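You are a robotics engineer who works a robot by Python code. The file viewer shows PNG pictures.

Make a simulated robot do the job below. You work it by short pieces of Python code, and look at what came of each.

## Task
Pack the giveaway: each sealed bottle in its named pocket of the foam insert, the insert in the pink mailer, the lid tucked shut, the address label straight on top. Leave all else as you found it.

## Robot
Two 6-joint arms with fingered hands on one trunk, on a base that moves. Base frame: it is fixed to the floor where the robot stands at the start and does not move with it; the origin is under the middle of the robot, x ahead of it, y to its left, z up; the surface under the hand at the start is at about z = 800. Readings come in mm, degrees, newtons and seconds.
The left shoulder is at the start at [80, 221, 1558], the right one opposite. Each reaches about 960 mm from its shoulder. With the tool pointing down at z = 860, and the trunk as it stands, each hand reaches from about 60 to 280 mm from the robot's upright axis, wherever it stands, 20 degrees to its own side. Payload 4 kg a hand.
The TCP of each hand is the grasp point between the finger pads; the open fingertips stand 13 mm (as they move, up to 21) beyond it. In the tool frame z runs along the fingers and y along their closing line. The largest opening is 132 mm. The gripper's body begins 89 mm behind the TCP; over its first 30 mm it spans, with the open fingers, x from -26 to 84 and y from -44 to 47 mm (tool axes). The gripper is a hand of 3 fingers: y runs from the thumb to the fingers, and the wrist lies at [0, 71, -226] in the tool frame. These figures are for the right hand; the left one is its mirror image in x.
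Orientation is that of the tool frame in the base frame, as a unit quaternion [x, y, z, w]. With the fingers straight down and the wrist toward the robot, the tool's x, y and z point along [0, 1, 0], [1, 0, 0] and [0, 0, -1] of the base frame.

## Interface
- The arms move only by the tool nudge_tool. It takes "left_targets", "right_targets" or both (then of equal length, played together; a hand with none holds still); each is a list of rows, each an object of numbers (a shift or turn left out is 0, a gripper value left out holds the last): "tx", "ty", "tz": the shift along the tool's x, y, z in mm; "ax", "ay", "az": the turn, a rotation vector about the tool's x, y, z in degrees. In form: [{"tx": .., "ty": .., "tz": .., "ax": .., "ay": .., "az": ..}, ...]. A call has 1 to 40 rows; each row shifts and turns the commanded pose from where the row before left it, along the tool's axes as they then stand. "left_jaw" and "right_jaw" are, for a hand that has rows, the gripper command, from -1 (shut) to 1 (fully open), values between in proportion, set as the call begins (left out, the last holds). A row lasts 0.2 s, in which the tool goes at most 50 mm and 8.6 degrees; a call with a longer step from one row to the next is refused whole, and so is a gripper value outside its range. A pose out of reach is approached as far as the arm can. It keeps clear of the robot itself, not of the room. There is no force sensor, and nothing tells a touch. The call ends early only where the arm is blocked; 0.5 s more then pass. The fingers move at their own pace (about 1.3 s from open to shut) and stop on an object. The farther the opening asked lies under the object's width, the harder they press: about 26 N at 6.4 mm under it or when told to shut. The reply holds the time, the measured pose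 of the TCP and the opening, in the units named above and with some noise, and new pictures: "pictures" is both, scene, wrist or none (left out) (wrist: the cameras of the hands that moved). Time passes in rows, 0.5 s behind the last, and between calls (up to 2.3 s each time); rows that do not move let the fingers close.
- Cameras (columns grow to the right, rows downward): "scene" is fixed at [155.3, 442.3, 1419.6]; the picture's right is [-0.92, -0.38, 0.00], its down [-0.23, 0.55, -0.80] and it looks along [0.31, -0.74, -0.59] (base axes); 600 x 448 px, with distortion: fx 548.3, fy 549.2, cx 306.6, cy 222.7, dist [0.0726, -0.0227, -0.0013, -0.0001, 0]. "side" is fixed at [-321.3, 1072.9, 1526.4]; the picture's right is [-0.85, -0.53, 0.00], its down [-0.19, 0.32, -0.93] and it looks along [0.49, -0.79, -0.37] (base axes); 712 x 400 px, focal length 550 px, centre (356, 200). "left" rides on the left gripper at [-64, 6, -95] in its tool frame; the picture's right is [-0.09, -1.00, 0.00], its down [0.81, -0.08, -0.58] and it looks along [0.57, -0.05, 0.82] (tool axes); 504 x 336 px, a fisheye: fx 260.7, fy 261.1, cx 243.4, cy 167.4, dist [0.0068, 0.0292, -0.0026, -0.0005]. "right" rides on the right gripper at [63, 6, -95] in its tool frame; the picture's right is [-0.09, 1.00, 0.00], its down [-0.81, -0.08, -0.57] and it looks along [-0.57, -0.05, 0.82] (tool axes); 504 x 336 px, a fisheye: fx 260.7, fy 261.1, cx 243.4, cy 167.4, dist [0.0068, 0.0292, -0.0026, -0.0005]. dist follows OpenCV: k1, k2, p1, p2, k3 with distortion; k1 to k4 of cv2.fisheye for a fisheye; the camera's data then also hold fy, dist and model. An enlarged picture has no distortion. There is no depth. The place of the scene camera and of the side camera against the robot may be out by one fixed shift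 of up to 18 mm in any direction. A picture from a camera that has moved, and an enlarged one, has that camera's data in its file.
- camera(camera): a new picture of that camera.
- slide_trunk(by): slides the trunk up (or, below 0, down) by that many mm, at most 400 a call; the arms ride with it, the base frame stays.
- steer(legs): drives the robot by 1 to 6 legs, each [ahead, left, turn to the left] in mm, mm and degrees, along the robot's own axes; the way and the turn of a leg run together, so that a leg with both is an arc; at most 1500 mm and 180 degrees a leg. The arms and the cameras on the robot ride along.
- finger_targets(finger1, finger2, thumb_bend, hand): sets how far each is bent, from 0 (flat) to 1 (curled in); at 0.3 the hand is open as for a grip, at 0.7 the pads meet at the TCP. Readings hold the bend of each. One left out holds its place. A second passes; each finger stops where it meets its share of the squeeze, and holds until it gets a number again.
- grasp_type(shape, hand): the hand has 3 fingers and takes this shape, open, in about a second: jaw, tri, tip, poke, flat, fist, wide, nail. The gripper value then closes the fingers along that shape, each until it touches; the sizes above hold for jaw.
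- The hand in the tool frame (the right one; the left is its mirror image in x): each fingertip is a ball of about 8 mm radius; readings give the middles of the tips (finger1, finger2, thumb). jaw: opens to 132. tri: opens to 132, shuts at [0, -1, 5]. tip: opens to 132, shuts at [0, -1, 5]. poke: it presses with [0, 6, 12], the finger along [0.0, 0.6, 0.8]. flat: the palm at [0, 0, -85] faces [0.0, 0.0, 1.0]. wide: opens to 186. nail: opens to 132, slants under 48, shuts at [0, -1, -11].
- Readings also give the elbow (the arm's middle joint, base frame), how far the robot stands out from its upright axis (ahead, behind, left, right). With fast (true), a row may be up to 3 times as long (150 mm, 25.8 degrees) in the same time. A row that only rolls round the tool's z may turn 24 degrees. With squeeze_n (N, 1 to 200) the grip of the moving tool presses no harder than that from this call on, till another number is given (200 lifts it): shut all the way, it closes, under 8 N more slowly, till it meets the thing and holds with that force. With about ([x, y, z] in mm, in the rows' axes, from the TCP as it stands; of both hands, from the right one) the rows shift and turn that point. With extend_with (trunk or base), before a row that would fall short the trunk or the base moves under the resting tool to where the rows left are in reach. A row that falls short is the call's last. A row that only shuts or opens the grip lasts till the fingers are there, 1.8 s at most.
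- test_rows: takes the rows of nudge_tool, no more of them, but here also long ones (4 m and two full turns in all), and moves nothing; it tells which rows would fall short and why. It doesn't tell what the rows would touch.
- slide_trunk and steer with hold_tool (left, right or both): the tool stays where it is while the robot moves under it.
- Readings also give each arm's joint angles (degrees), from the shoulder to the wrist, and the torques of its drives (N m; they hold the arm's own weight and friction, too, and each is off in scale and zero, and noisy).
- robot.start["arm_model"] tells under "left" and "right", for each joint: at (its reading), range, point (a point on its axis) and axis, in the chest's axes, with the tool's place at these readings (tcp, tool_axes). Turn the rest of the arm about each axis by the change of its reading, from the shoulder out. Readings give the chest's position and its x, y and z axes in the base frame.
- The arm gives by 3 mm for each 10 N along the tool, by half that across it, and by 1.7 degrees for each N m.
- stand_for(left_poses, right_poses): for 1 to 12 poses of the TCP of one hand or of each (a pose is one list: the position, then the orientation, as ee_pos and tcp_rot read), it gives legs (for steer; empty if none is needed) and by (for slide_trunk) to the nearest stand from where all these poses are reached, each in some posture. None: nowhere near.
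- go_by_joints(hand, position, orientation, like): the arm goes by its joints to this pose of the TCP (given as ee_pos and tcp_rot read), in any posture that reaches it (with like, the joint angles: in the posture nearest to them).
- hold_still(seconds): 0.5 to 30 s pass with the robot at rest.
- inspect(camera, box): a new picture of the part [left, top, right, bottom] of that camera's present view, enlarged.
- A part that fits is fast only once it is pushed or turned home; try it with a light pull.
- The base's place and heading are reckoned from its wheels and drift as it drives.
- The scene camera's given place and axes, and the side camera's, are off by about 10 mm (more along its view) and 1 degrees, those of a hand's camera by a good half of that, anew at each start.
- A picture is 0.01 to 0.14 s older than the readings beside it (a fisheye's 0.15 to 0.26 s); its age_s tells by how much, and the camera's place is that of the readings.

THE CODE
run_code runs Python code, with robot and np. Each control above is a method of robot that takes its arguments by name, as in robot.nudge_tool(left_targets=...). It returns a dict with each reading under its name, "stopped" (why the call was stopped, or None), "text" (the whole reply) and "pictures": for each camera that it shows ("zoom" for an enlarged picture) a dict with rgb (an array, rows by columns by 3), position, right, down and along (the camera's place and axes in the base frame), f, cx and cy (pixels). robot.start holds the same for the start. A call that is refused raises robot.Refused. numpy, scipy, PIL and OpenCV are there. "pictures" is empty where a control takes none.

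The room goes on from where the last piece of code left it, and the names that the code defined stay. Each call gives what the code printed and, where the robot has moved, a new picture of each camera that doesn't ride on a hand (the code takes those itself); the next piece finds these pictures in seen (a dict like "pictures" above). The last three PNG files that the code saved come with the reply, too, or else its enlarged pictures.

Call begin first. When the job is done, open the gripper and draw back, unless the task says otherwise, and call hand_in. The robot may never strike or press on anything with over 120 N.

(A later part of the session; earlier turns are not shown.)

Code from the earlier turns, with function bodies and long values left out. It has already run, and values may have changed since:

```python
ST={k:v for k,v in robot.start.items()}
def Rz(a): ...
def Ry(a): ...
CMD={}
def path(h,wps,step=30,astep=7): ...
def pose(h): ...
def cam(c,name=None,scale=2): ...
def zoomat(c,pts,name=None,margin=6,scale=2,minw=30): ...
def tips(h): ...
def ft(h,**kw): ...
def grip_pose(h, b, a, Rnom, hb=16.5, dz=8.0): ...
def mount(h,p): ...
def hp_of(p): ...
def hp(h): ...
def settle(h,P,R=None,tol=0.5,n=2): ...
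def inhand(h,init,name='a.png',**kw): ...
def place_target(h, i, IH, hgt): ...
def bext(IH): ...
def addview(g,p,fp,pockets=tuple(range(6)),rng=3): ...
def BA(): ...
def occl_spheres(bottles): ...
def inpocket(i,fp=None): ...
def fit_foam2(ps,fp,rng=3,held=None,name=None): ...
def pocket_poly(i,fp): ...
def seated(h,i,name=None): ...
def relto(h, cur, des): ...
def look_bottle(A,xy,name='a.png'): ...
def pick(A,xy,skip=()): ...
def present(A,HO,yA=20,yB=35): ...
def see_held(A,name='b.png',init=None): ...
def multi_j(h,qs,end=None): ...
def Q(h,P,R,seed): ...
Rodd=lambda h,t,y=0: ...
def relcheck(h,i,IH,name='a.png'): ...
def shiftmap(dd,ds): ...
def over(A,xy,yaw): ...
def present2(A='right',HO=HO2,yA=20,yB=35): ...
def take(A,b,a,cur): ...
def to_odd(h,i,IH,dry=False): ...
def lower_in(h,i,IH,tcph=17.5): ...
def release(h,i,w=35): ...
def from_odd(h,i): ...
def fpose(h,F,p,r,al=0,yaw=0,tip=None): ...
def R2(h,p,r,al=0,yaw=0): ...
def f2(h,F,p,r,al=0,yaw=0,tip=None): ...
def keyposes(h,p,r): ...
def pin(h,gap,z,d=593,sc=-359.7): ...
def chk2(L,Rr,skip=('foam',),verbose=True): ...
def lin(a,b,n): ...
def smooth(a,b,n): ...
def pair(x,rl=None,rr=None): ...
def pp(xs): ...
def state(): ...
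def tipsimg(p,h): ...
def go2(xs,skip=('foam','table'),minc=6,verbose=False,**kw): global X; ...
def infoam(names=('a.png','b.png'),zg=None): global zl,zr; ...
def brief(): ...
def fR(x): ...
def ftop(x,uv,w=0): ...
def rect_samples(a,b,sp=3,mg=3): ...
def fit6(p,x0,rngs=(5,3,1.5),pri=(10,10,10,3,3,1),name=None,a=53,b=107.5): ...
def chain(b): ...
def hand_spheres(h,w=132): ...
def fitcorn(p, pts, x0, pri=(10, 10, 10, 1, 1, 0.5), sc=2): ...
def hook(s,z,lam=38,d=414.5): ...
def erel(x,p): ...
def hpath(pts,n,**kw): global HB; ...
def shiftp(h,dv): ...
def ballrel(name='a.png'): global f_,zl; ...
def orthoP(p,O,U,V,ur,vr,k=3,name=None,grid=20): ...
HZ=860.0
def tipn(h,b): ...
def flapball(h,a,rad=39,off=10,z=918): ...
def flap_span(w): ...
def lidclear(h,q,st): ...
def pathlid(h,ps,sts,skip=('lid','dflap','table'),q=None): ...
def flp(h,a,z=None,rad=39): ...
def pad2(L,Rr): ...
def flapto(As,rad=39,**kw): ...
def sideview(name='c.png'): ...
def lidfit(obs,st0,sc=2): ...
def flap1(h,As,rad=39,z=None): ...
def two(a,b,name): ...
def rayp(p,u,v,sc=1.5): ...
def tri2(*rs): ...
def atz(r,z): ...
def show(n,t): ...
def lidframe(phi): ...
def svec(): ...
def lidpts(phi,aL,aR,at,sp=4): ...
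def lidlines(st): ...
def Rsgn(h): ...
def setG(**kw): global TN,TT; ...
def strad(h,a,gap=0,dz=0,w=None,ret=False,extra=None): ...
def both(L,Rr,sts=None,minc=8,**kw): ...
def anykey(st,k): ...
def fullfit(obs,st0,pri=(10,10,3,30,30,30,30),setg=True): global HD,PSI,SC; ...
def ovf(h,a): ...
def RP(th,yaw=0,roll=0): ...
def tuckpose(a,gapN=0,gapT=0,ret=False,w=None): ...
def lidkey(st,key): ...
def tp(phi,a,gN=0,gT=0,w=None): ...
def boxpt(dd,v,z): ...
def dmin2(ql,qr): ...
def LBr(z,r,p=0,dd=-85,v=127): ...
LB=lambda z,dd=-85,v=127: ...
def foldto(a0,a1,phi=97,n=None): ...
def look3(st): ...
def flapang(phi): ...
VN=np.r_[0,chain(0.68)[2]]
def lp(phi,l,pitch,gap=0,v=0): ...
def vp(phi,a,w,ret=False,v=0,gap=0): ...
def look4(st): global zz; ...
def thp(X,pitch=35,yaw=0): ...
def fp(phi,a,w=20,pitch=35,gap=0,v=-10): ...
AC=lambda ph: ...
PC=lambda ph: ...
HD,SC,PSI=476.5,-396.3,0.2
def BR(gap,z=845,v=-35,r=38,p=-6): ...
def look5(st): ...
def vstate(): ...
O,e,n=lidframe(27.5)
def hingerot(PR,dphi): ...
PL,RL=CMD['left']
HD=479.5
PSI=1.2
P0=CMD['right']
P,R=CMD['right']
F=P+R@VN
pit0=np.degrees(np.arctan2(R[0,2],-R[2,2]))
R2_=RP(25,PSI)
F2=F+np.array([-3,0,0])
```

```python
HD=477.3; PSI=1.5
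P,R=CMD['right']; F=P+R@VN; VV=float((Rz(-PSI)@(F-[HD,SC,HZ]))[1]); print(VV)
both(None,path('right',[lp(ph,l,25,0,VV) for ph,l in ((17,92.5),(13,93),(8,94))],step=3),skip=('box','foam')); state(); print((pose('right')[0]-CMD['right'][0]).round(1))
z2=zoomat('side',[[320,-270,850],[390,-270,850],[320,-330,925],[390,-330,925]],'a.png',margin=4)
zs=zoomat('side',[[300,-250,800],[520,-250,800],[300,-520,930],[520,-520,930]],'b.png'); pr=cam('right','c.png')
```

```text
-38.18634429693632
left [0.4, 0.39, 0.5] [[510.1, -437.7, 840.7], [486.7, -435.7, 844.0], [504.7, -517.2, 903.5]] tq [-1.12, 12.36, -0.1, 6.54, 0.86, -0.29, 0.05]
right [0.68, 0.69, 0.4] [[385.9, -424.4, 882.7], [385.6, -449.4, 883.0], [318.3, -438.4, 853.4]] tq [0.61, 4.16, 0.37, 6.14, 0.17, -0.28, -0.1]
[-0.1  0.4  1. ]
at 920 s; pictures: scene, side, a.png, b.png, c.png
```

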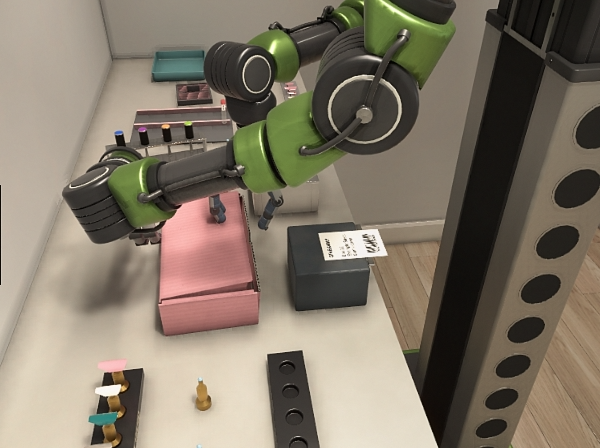

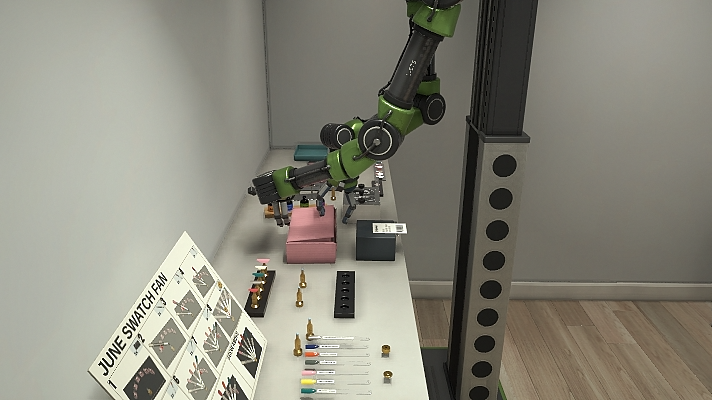

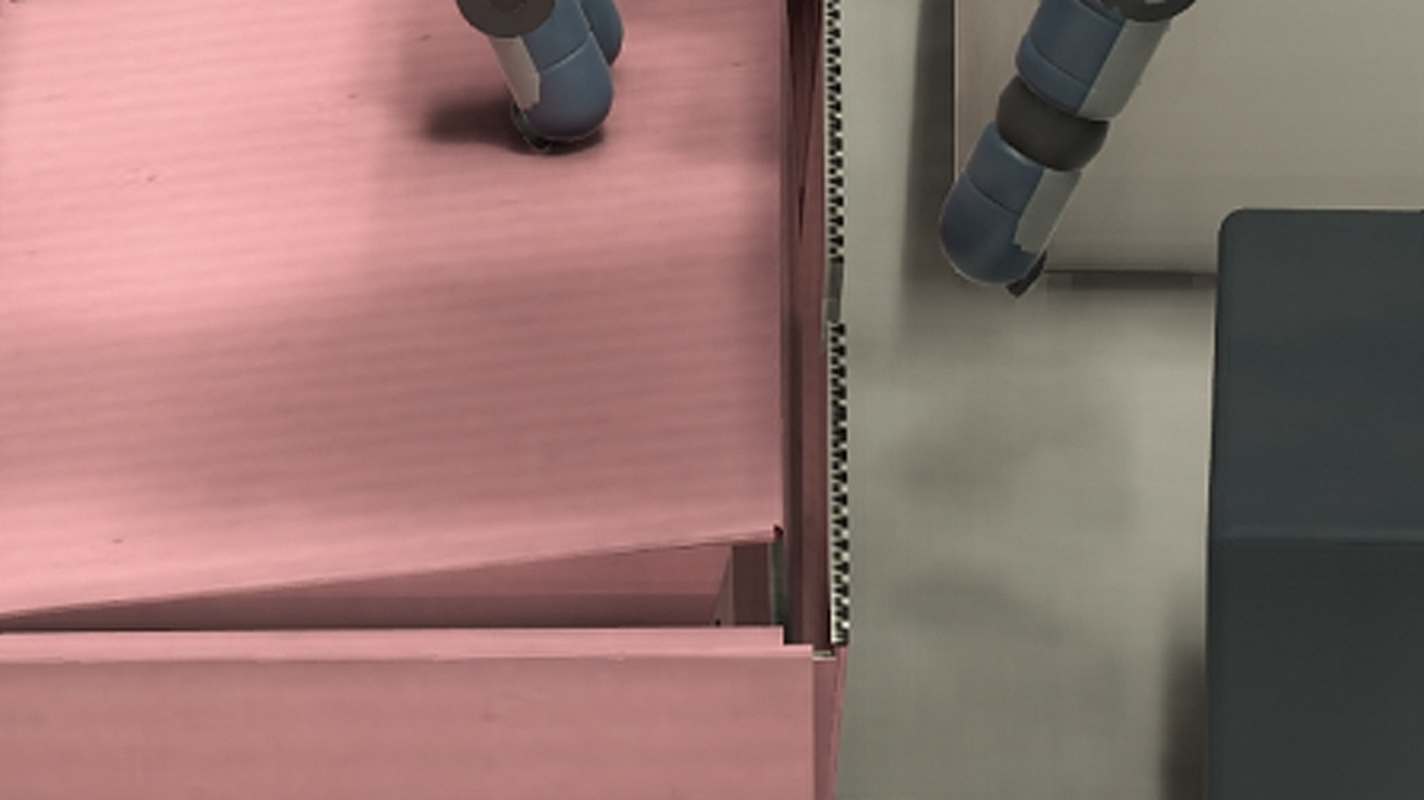

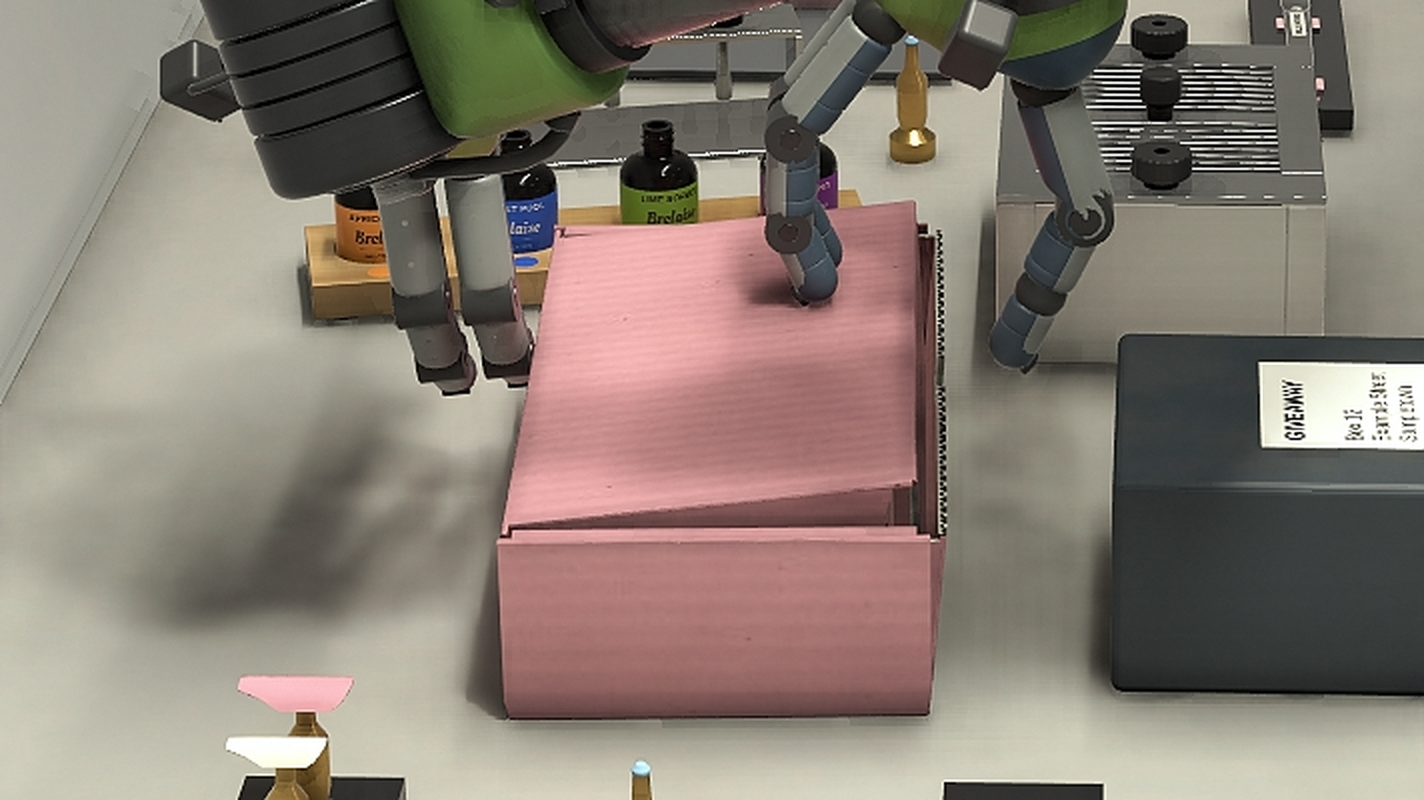

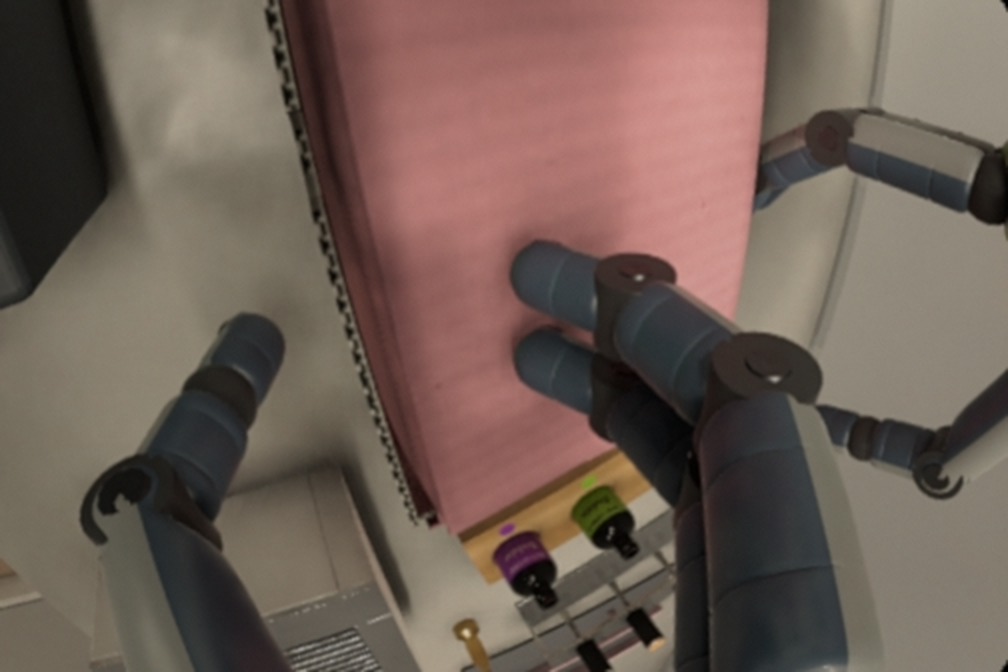

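```python
for ph in (4,1.5,0):
    both(None,path('right',[lp(ph,95,25,0,VV)],step=2.5),skip=('box','foam')); print(ph,(pose('right')[0]-CMD['right'][0]).round(1),np.round(tips('right')[:2],1).tolist(),ST['right_joint torques'])
z2=zoomat('side',[[320,-270,850],[390,-270,850],[320,-330,925],[390,-330,925]],'a.png',margin=4)
zs=zoomat('side',[[300,-250,800],[520,-250,800],[300,-520,930],[520,-520,930]],'b.png'); pr=cam('right','c.png')
```

```text
4 [-0.  -0.5  1.3] [[383.7, -425.1, 876.9], [384.6, -449.9, 878.0]] [0.69, 4.24, 0.15, 6.71, 0.13, -0.08, -0.22]
1.5 [-0.4 -1.3 -0.3] [[381.3, -426.0, 870.9], [382.3, -451.4, 870.4]] [0.73, 4.81, 0.23, 6.95, 0.12, 0.08, -0.17]
0 [-0.8 -0.2  0.6] [[383.2, -425.4, 868.6], [374.3, -449.4, 869.3]] [1.27, 4.91, 0.24, 6.74, 0.02, 0.14, -0.18]
at 925 s; pictures: scene, side, a.png, b.png, c.png
```

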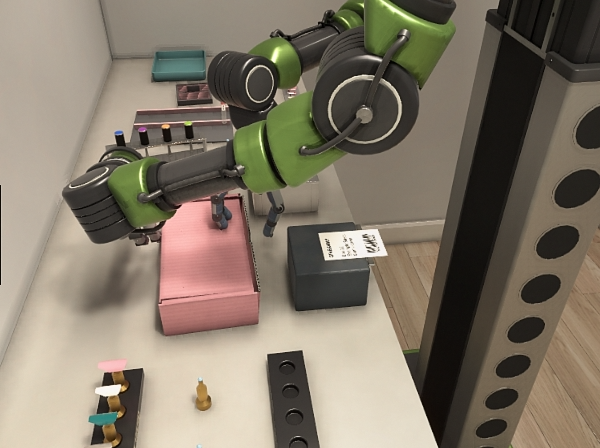

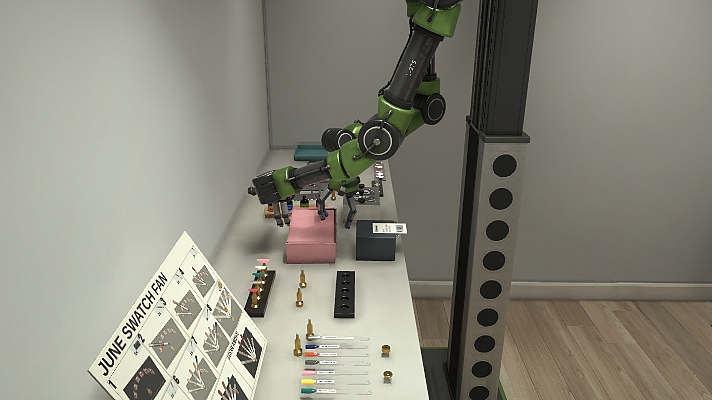

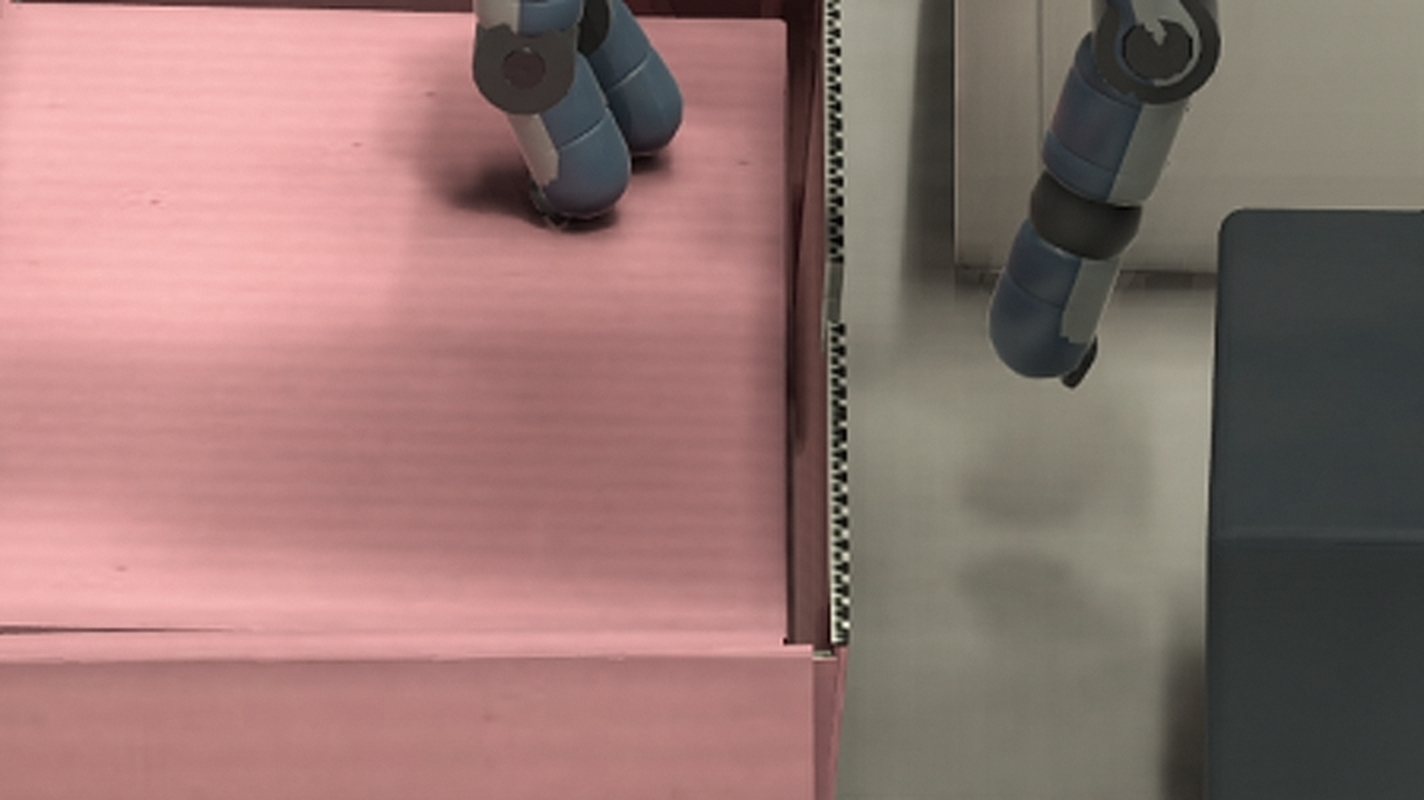

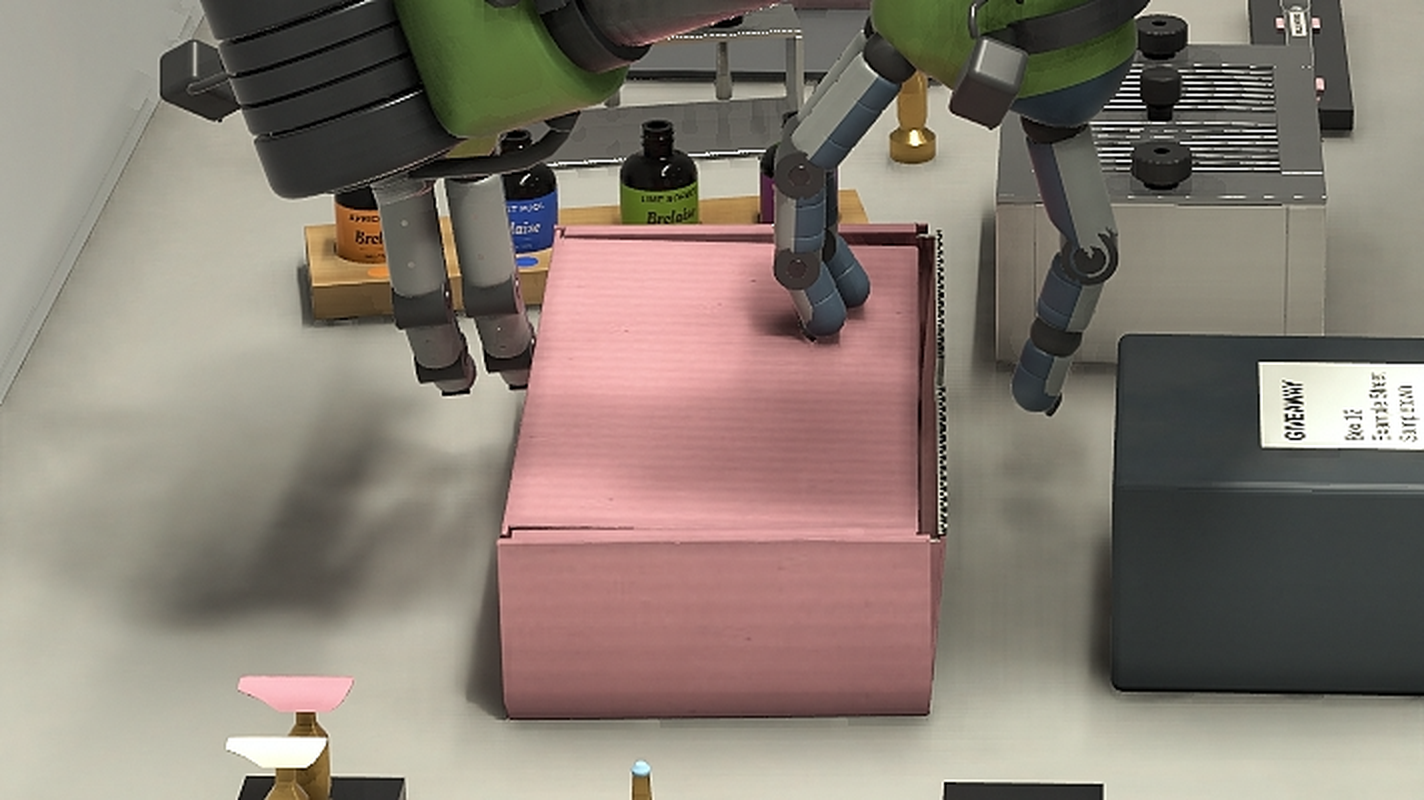

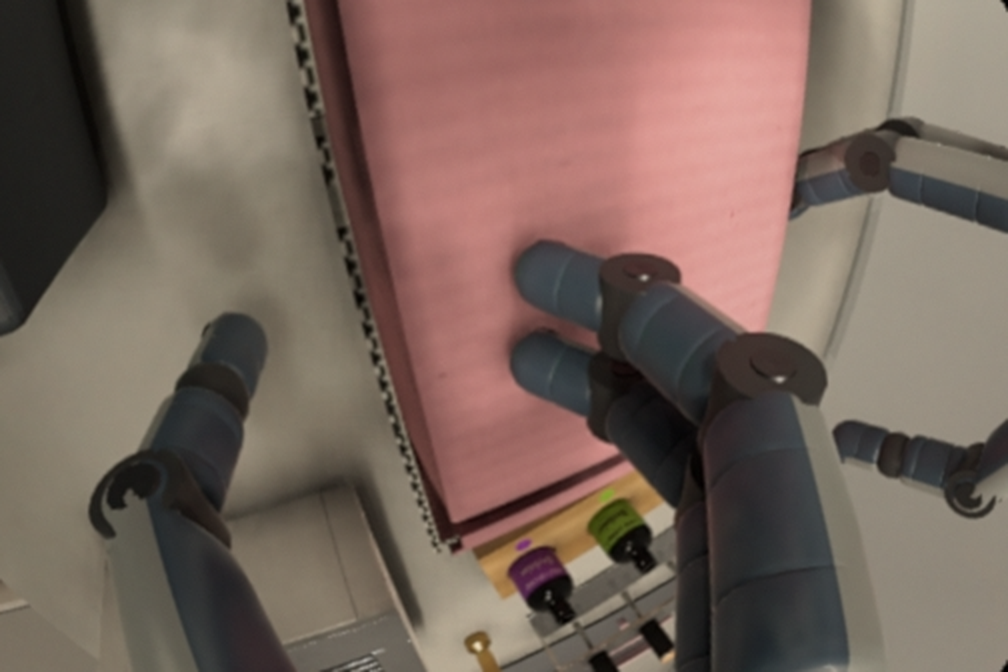

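```python
ft('right',thumb_bend=0.47); state()
ft('right',thumb_bend=0.505); state()
z2=zoomat('side',[[320,-270,850],[390,-270,850],[320,-330,925],[390,-330,925]],'a.png',margin=4)
zs=zoomat('side',[[300,-250,800],[520,-250,800],[300,-520,930],[520,-520,930]],'b.png'); pr=cam('right','c.png')
```

```text
{'thumb_bend': 0.47} [0.67, 0.68, 0.47] [[11.8, 11.9, 6.8], [-12.8, 10.4, 5.0], [-0.2, -47.4, 3.9]]
left [0.4, 0.4, 0.5] [[510.2, -437.6, 840.7], [486.0, -442.4, 842.7], [504.7, -517.0, 903.4]] tq [-1.54, 11.9, 0.12, 6.58, 0.95, -0.39, 0.07]
right [0.67, 0.68, 0.47] [[383.1, -425.4, 868.5], [381.6, -450.1, 869.5], [328.5, -438.8, 845.9]] tq [0.93, 5.11, 0.5, 6.84, -0.15, 0.21, -0.18]
{'thumb_bend': 0.505} [0.68, 0.68, 0.5] [[11.8, 12.2, 5.1], [-12.4, 12.4, 5.1], [0.6, -42.6, 4.4]]
left [0.4, 0.4, 0.5] [[510.2, -437.6, 840.7], [486.0, -442.4, 842.7], [504.7, -517.0, 903.4]] tq [-1.63, 11.84, 0.09, 6.54, 0.93, -0.45, 0.03]
right [0.68, 0.68, 0.5] [[382.9, -425.4, 869.9], [383.7, -449.6, 870.0], [333.3, -437.9, 847.2]] tq [1.11, 5.46, 0.62, 7.36, 0.02, -0.02, -0.1]
at 928 s; pictures: scene, side, a.png, b.png, c.png
```

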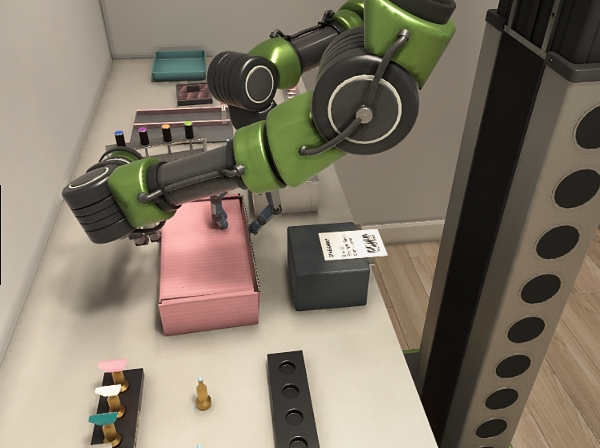

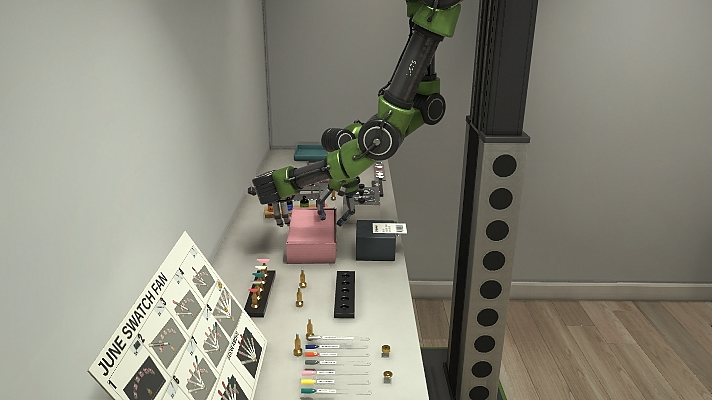

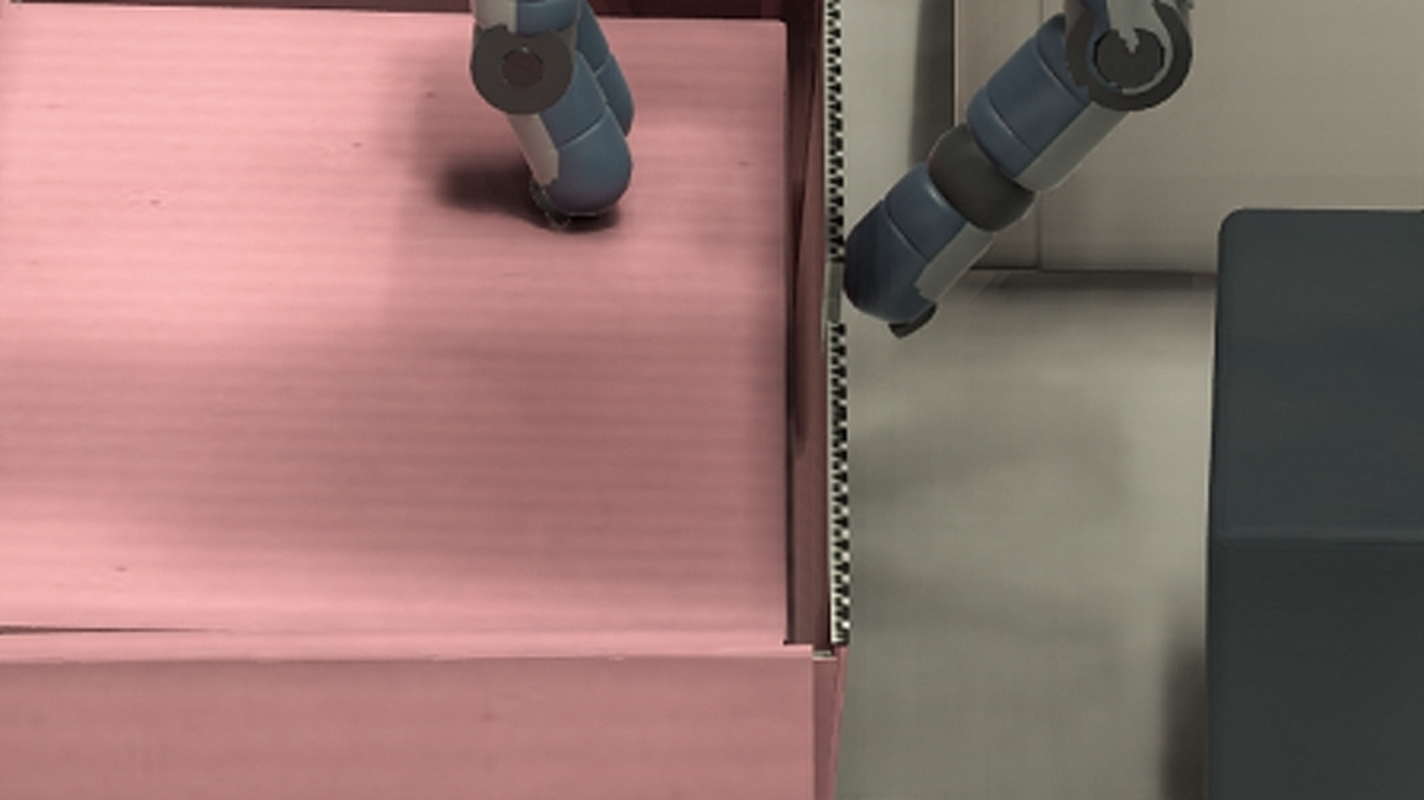

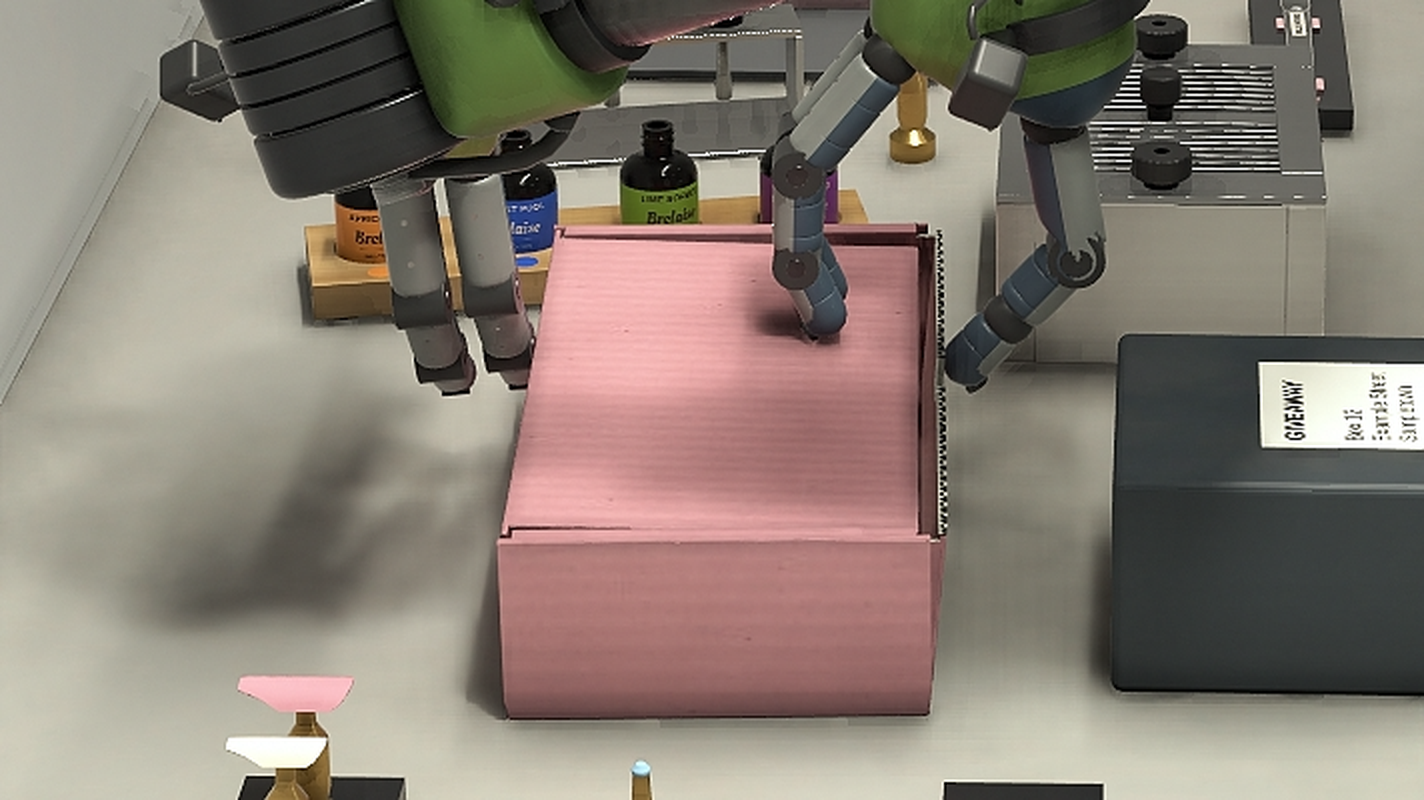

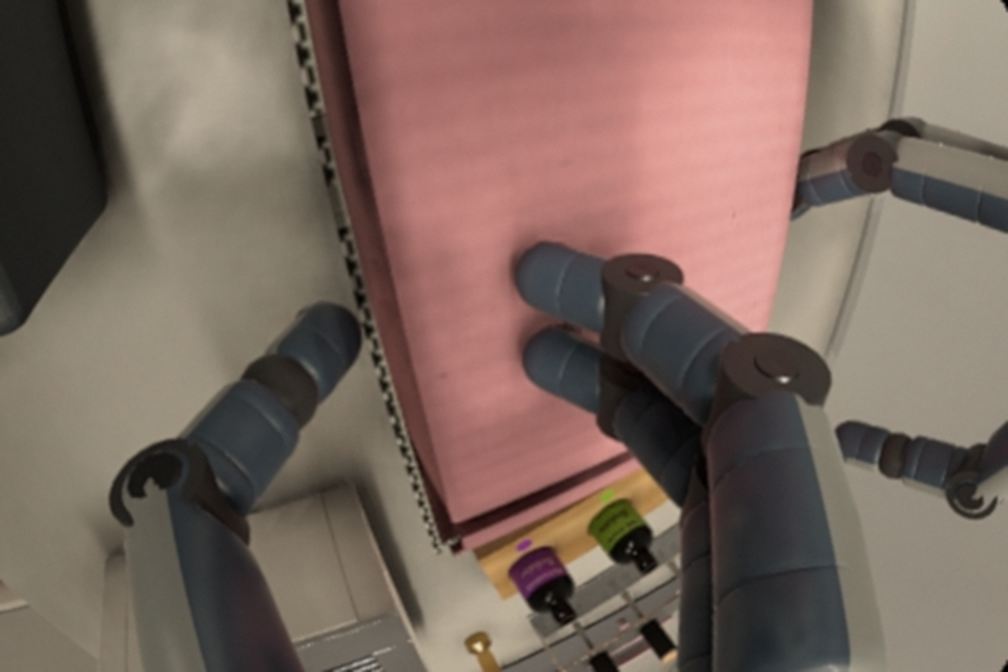

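```python
for k in range(2):
    P,R=CMD['right']; both(None,path('right',[(P+np.array([3,0,0]),R)],step=1.5),skip=('box','foam')); state()
z2=zoomat('side',[[320,-270,850],[390,-270,850],[320,-330,925],[390,-330,925]],'a.png',margin=4)
zs=zoomat('side',[[300,-250,800],[520,-250,800],[300,-520,930],[520,-520,930]],'b.png')
```

```text
left [0.4, 0.4, 0.5] [[510.3, -437.6, 840.8], [486.1, -442.5, 842.7], [504.9, -517.1, 903.6]] tq [-1.18, 12.18, 0.15, 6.19, 0.91, -0.53, 0.14]
right [0.68, 0.67, 0.5] [[385.5, -426.6, 870.7], [387.0, -449.6, 870.3], [335.8, -439.4, 849.0]] tq [1.03, 6.36, 0.46, 8.14, -0.45, 0.71, -0.08]
left [0.4, 0.4, 0.5] [[512.6, -438.3, 844.0], [488.3, -443.0, 845.8], [506.4, -517.6, 906.8]] tq [-1.95, 11.17, 0.09, 5.71, 0.87, -0.92, 0.43]
right [0.68, 0.68, 0.51] [[385.8, -427.0, 870.4], [385.0, -450.8, 870.1], [336.7, -440.2, 848.2]] tq [1.25, 7.37, 0.53, 8.38, -0.87, 1.35, -0.13]
at 931 s; pictures: scene, side, a.png, b.png
```

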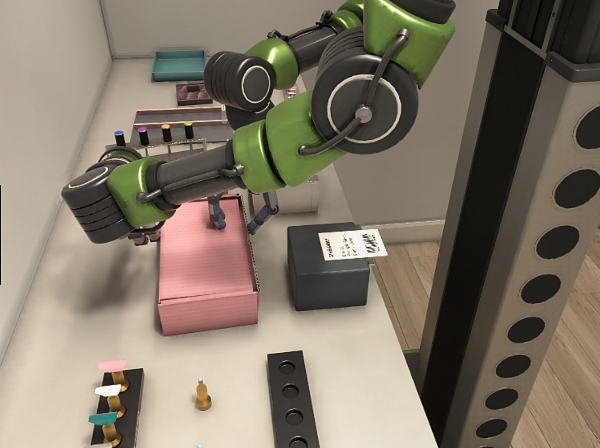

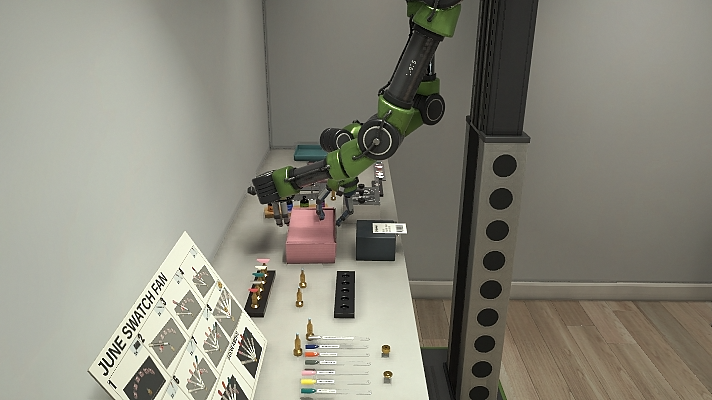

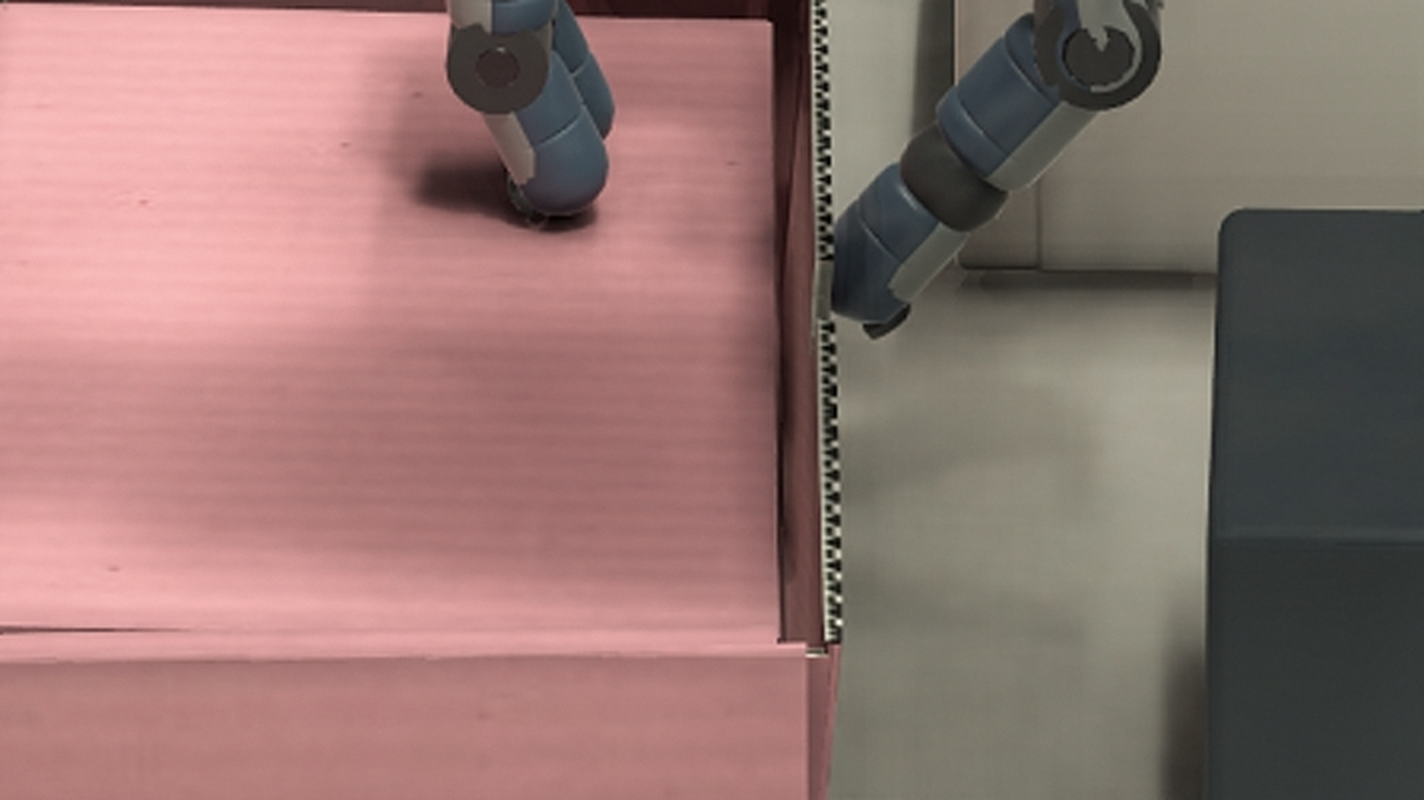

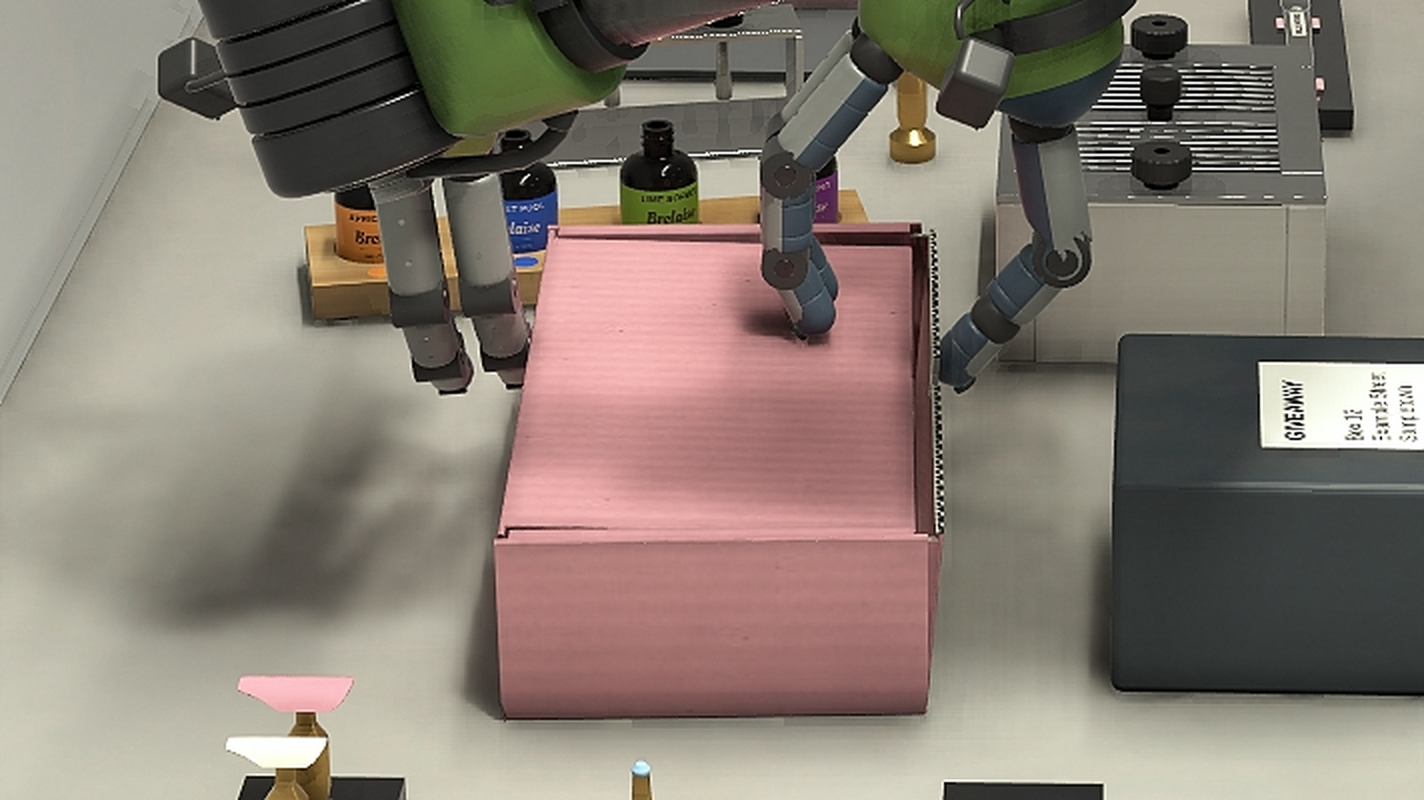

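```python
P,R=CMD['right']; both(None,path('right',[(P+np.array([3.5,0,0]),R)],step=1.2),skip=('box','foam')); state()
z2=zoomat('side',[[320,-270,850],[390,-270,850],[320,-330,925],[390,-330,925]],'a.png',margin=4)
zs=zoomat('side',[[300,-250,800],[520,-250,800],[300,-520,930],[520,-520,930]],'b.png')
```

```text
left [0.4, 0.4, 0.5] [[513.3, -438.4, 844.3], [489.1, -443.0, 846.0], [506.8, -517.7, 907.0]] tq [-2.93, 10.04, 0.0, 5.01, 0.99, -1.14, 0.62]
right [0.68, 0.67, 0.47] [[390.4, -425.7, 869.4], [392.0, -450.3, 870.4], [340.2, -439.7, 846.3]] tq [1.5, 7.56, 0.43, 7.55, -0.79, 1.4, -0.17]
at 933 s; pictures: scene, side, a.png, b.png
```

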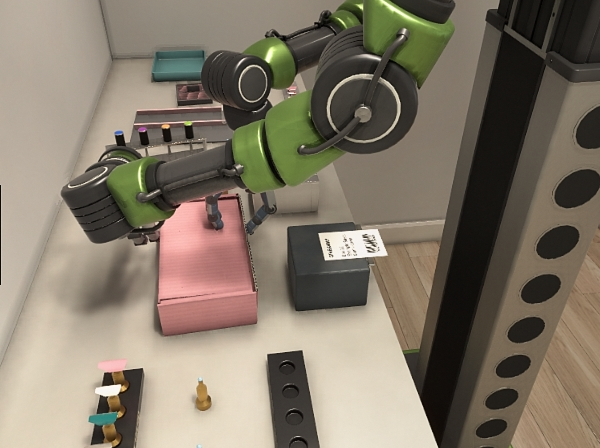

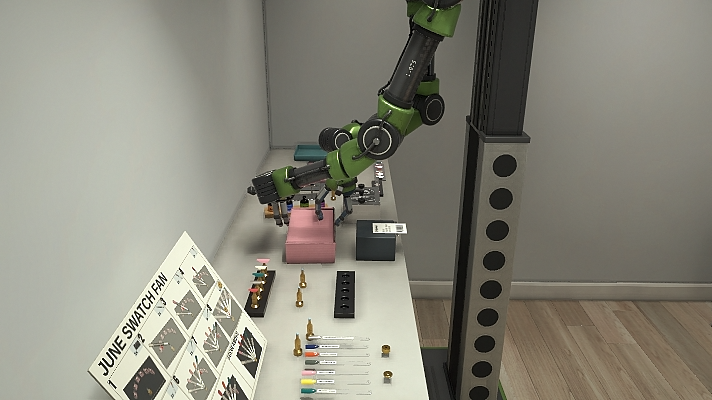

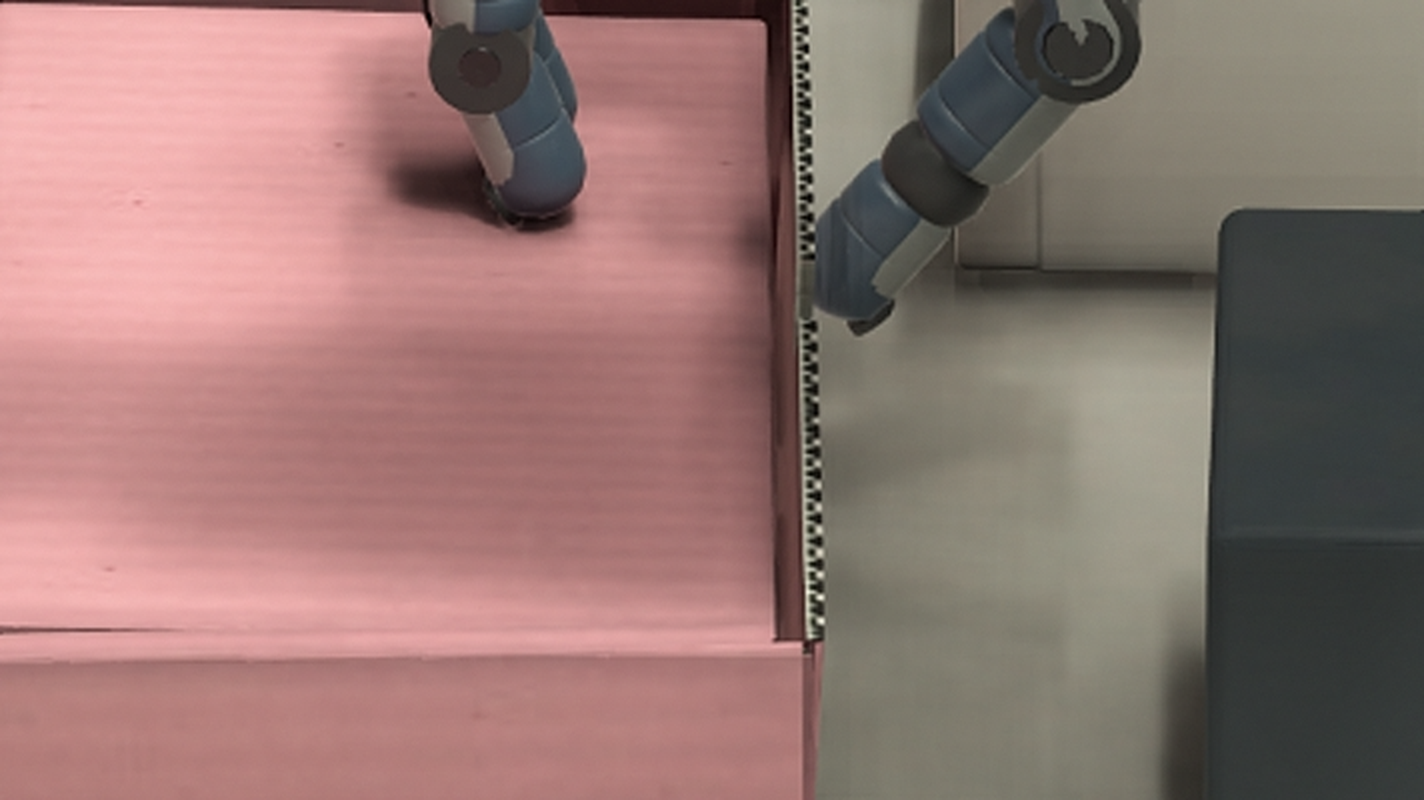

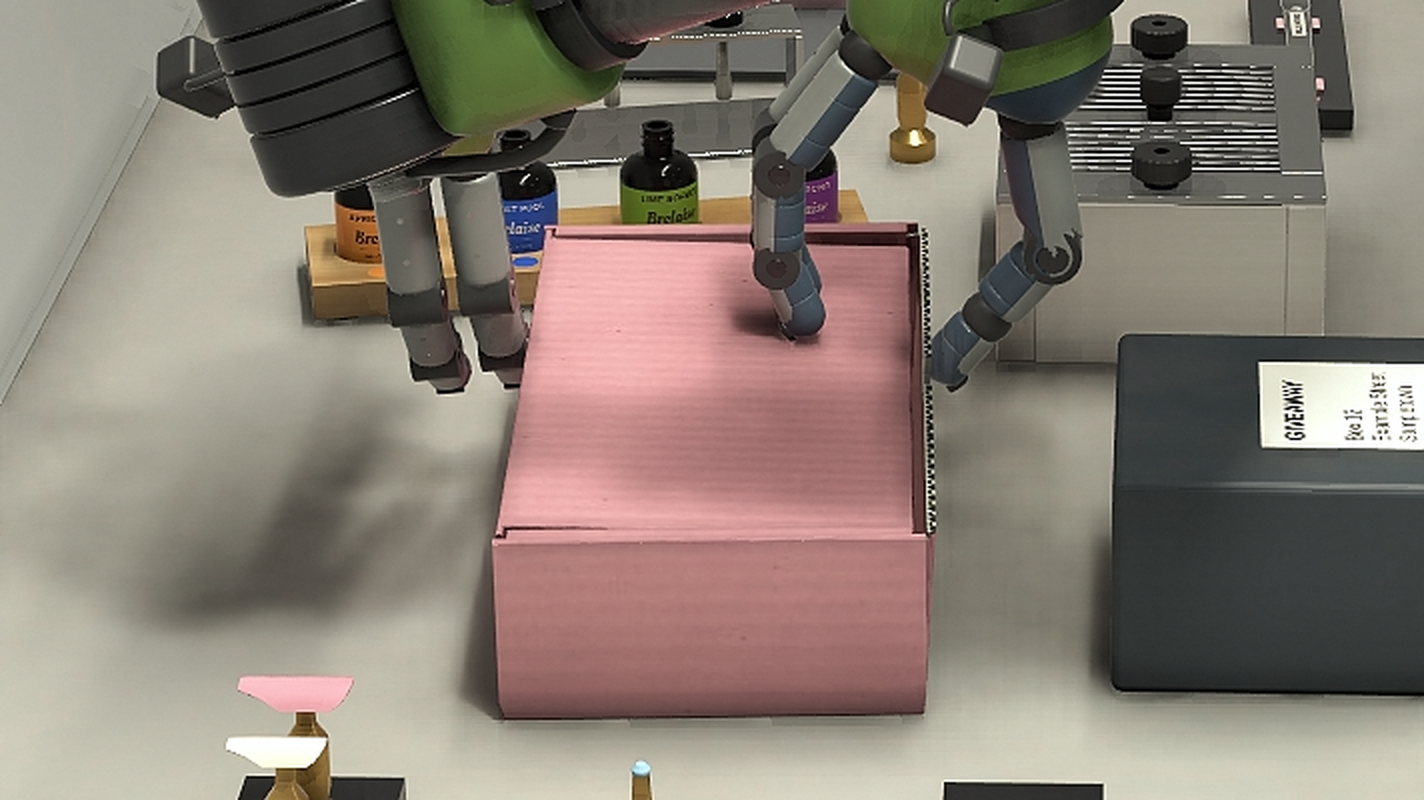

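```python
P,R=CMD['right']; both(None,path('right',[(P+np.array([3.0,0,0]),R)],step=1.0),skip=('box','foam')); state()
z2=zoomat('side',[[320,-270,850],[390,-270,850],[320,-330,925],[390,-330,925]],'a.png',margin=4)
```

```text
left [0.4, 0.4, 0.5] [[513.4, -438.4, 844.3], [489.2, -443.0, 846.0], [506.9, -517.6, 907.2]] tq [-2.76, 9.33, -0.15, 5.45, 0.98, -1.18, 0.66]
right [0.69, 0.67, 0.47] [[390.3, -425.8, 869.4], [393.0, -450.0, 871.1], [341.2, -439.6, 847.0]] tq [2.24, 9.26, 0.45, 7.79, -1.17, 1.76, -0.11]
at 934 s; pictures: scene, side, a.png
```

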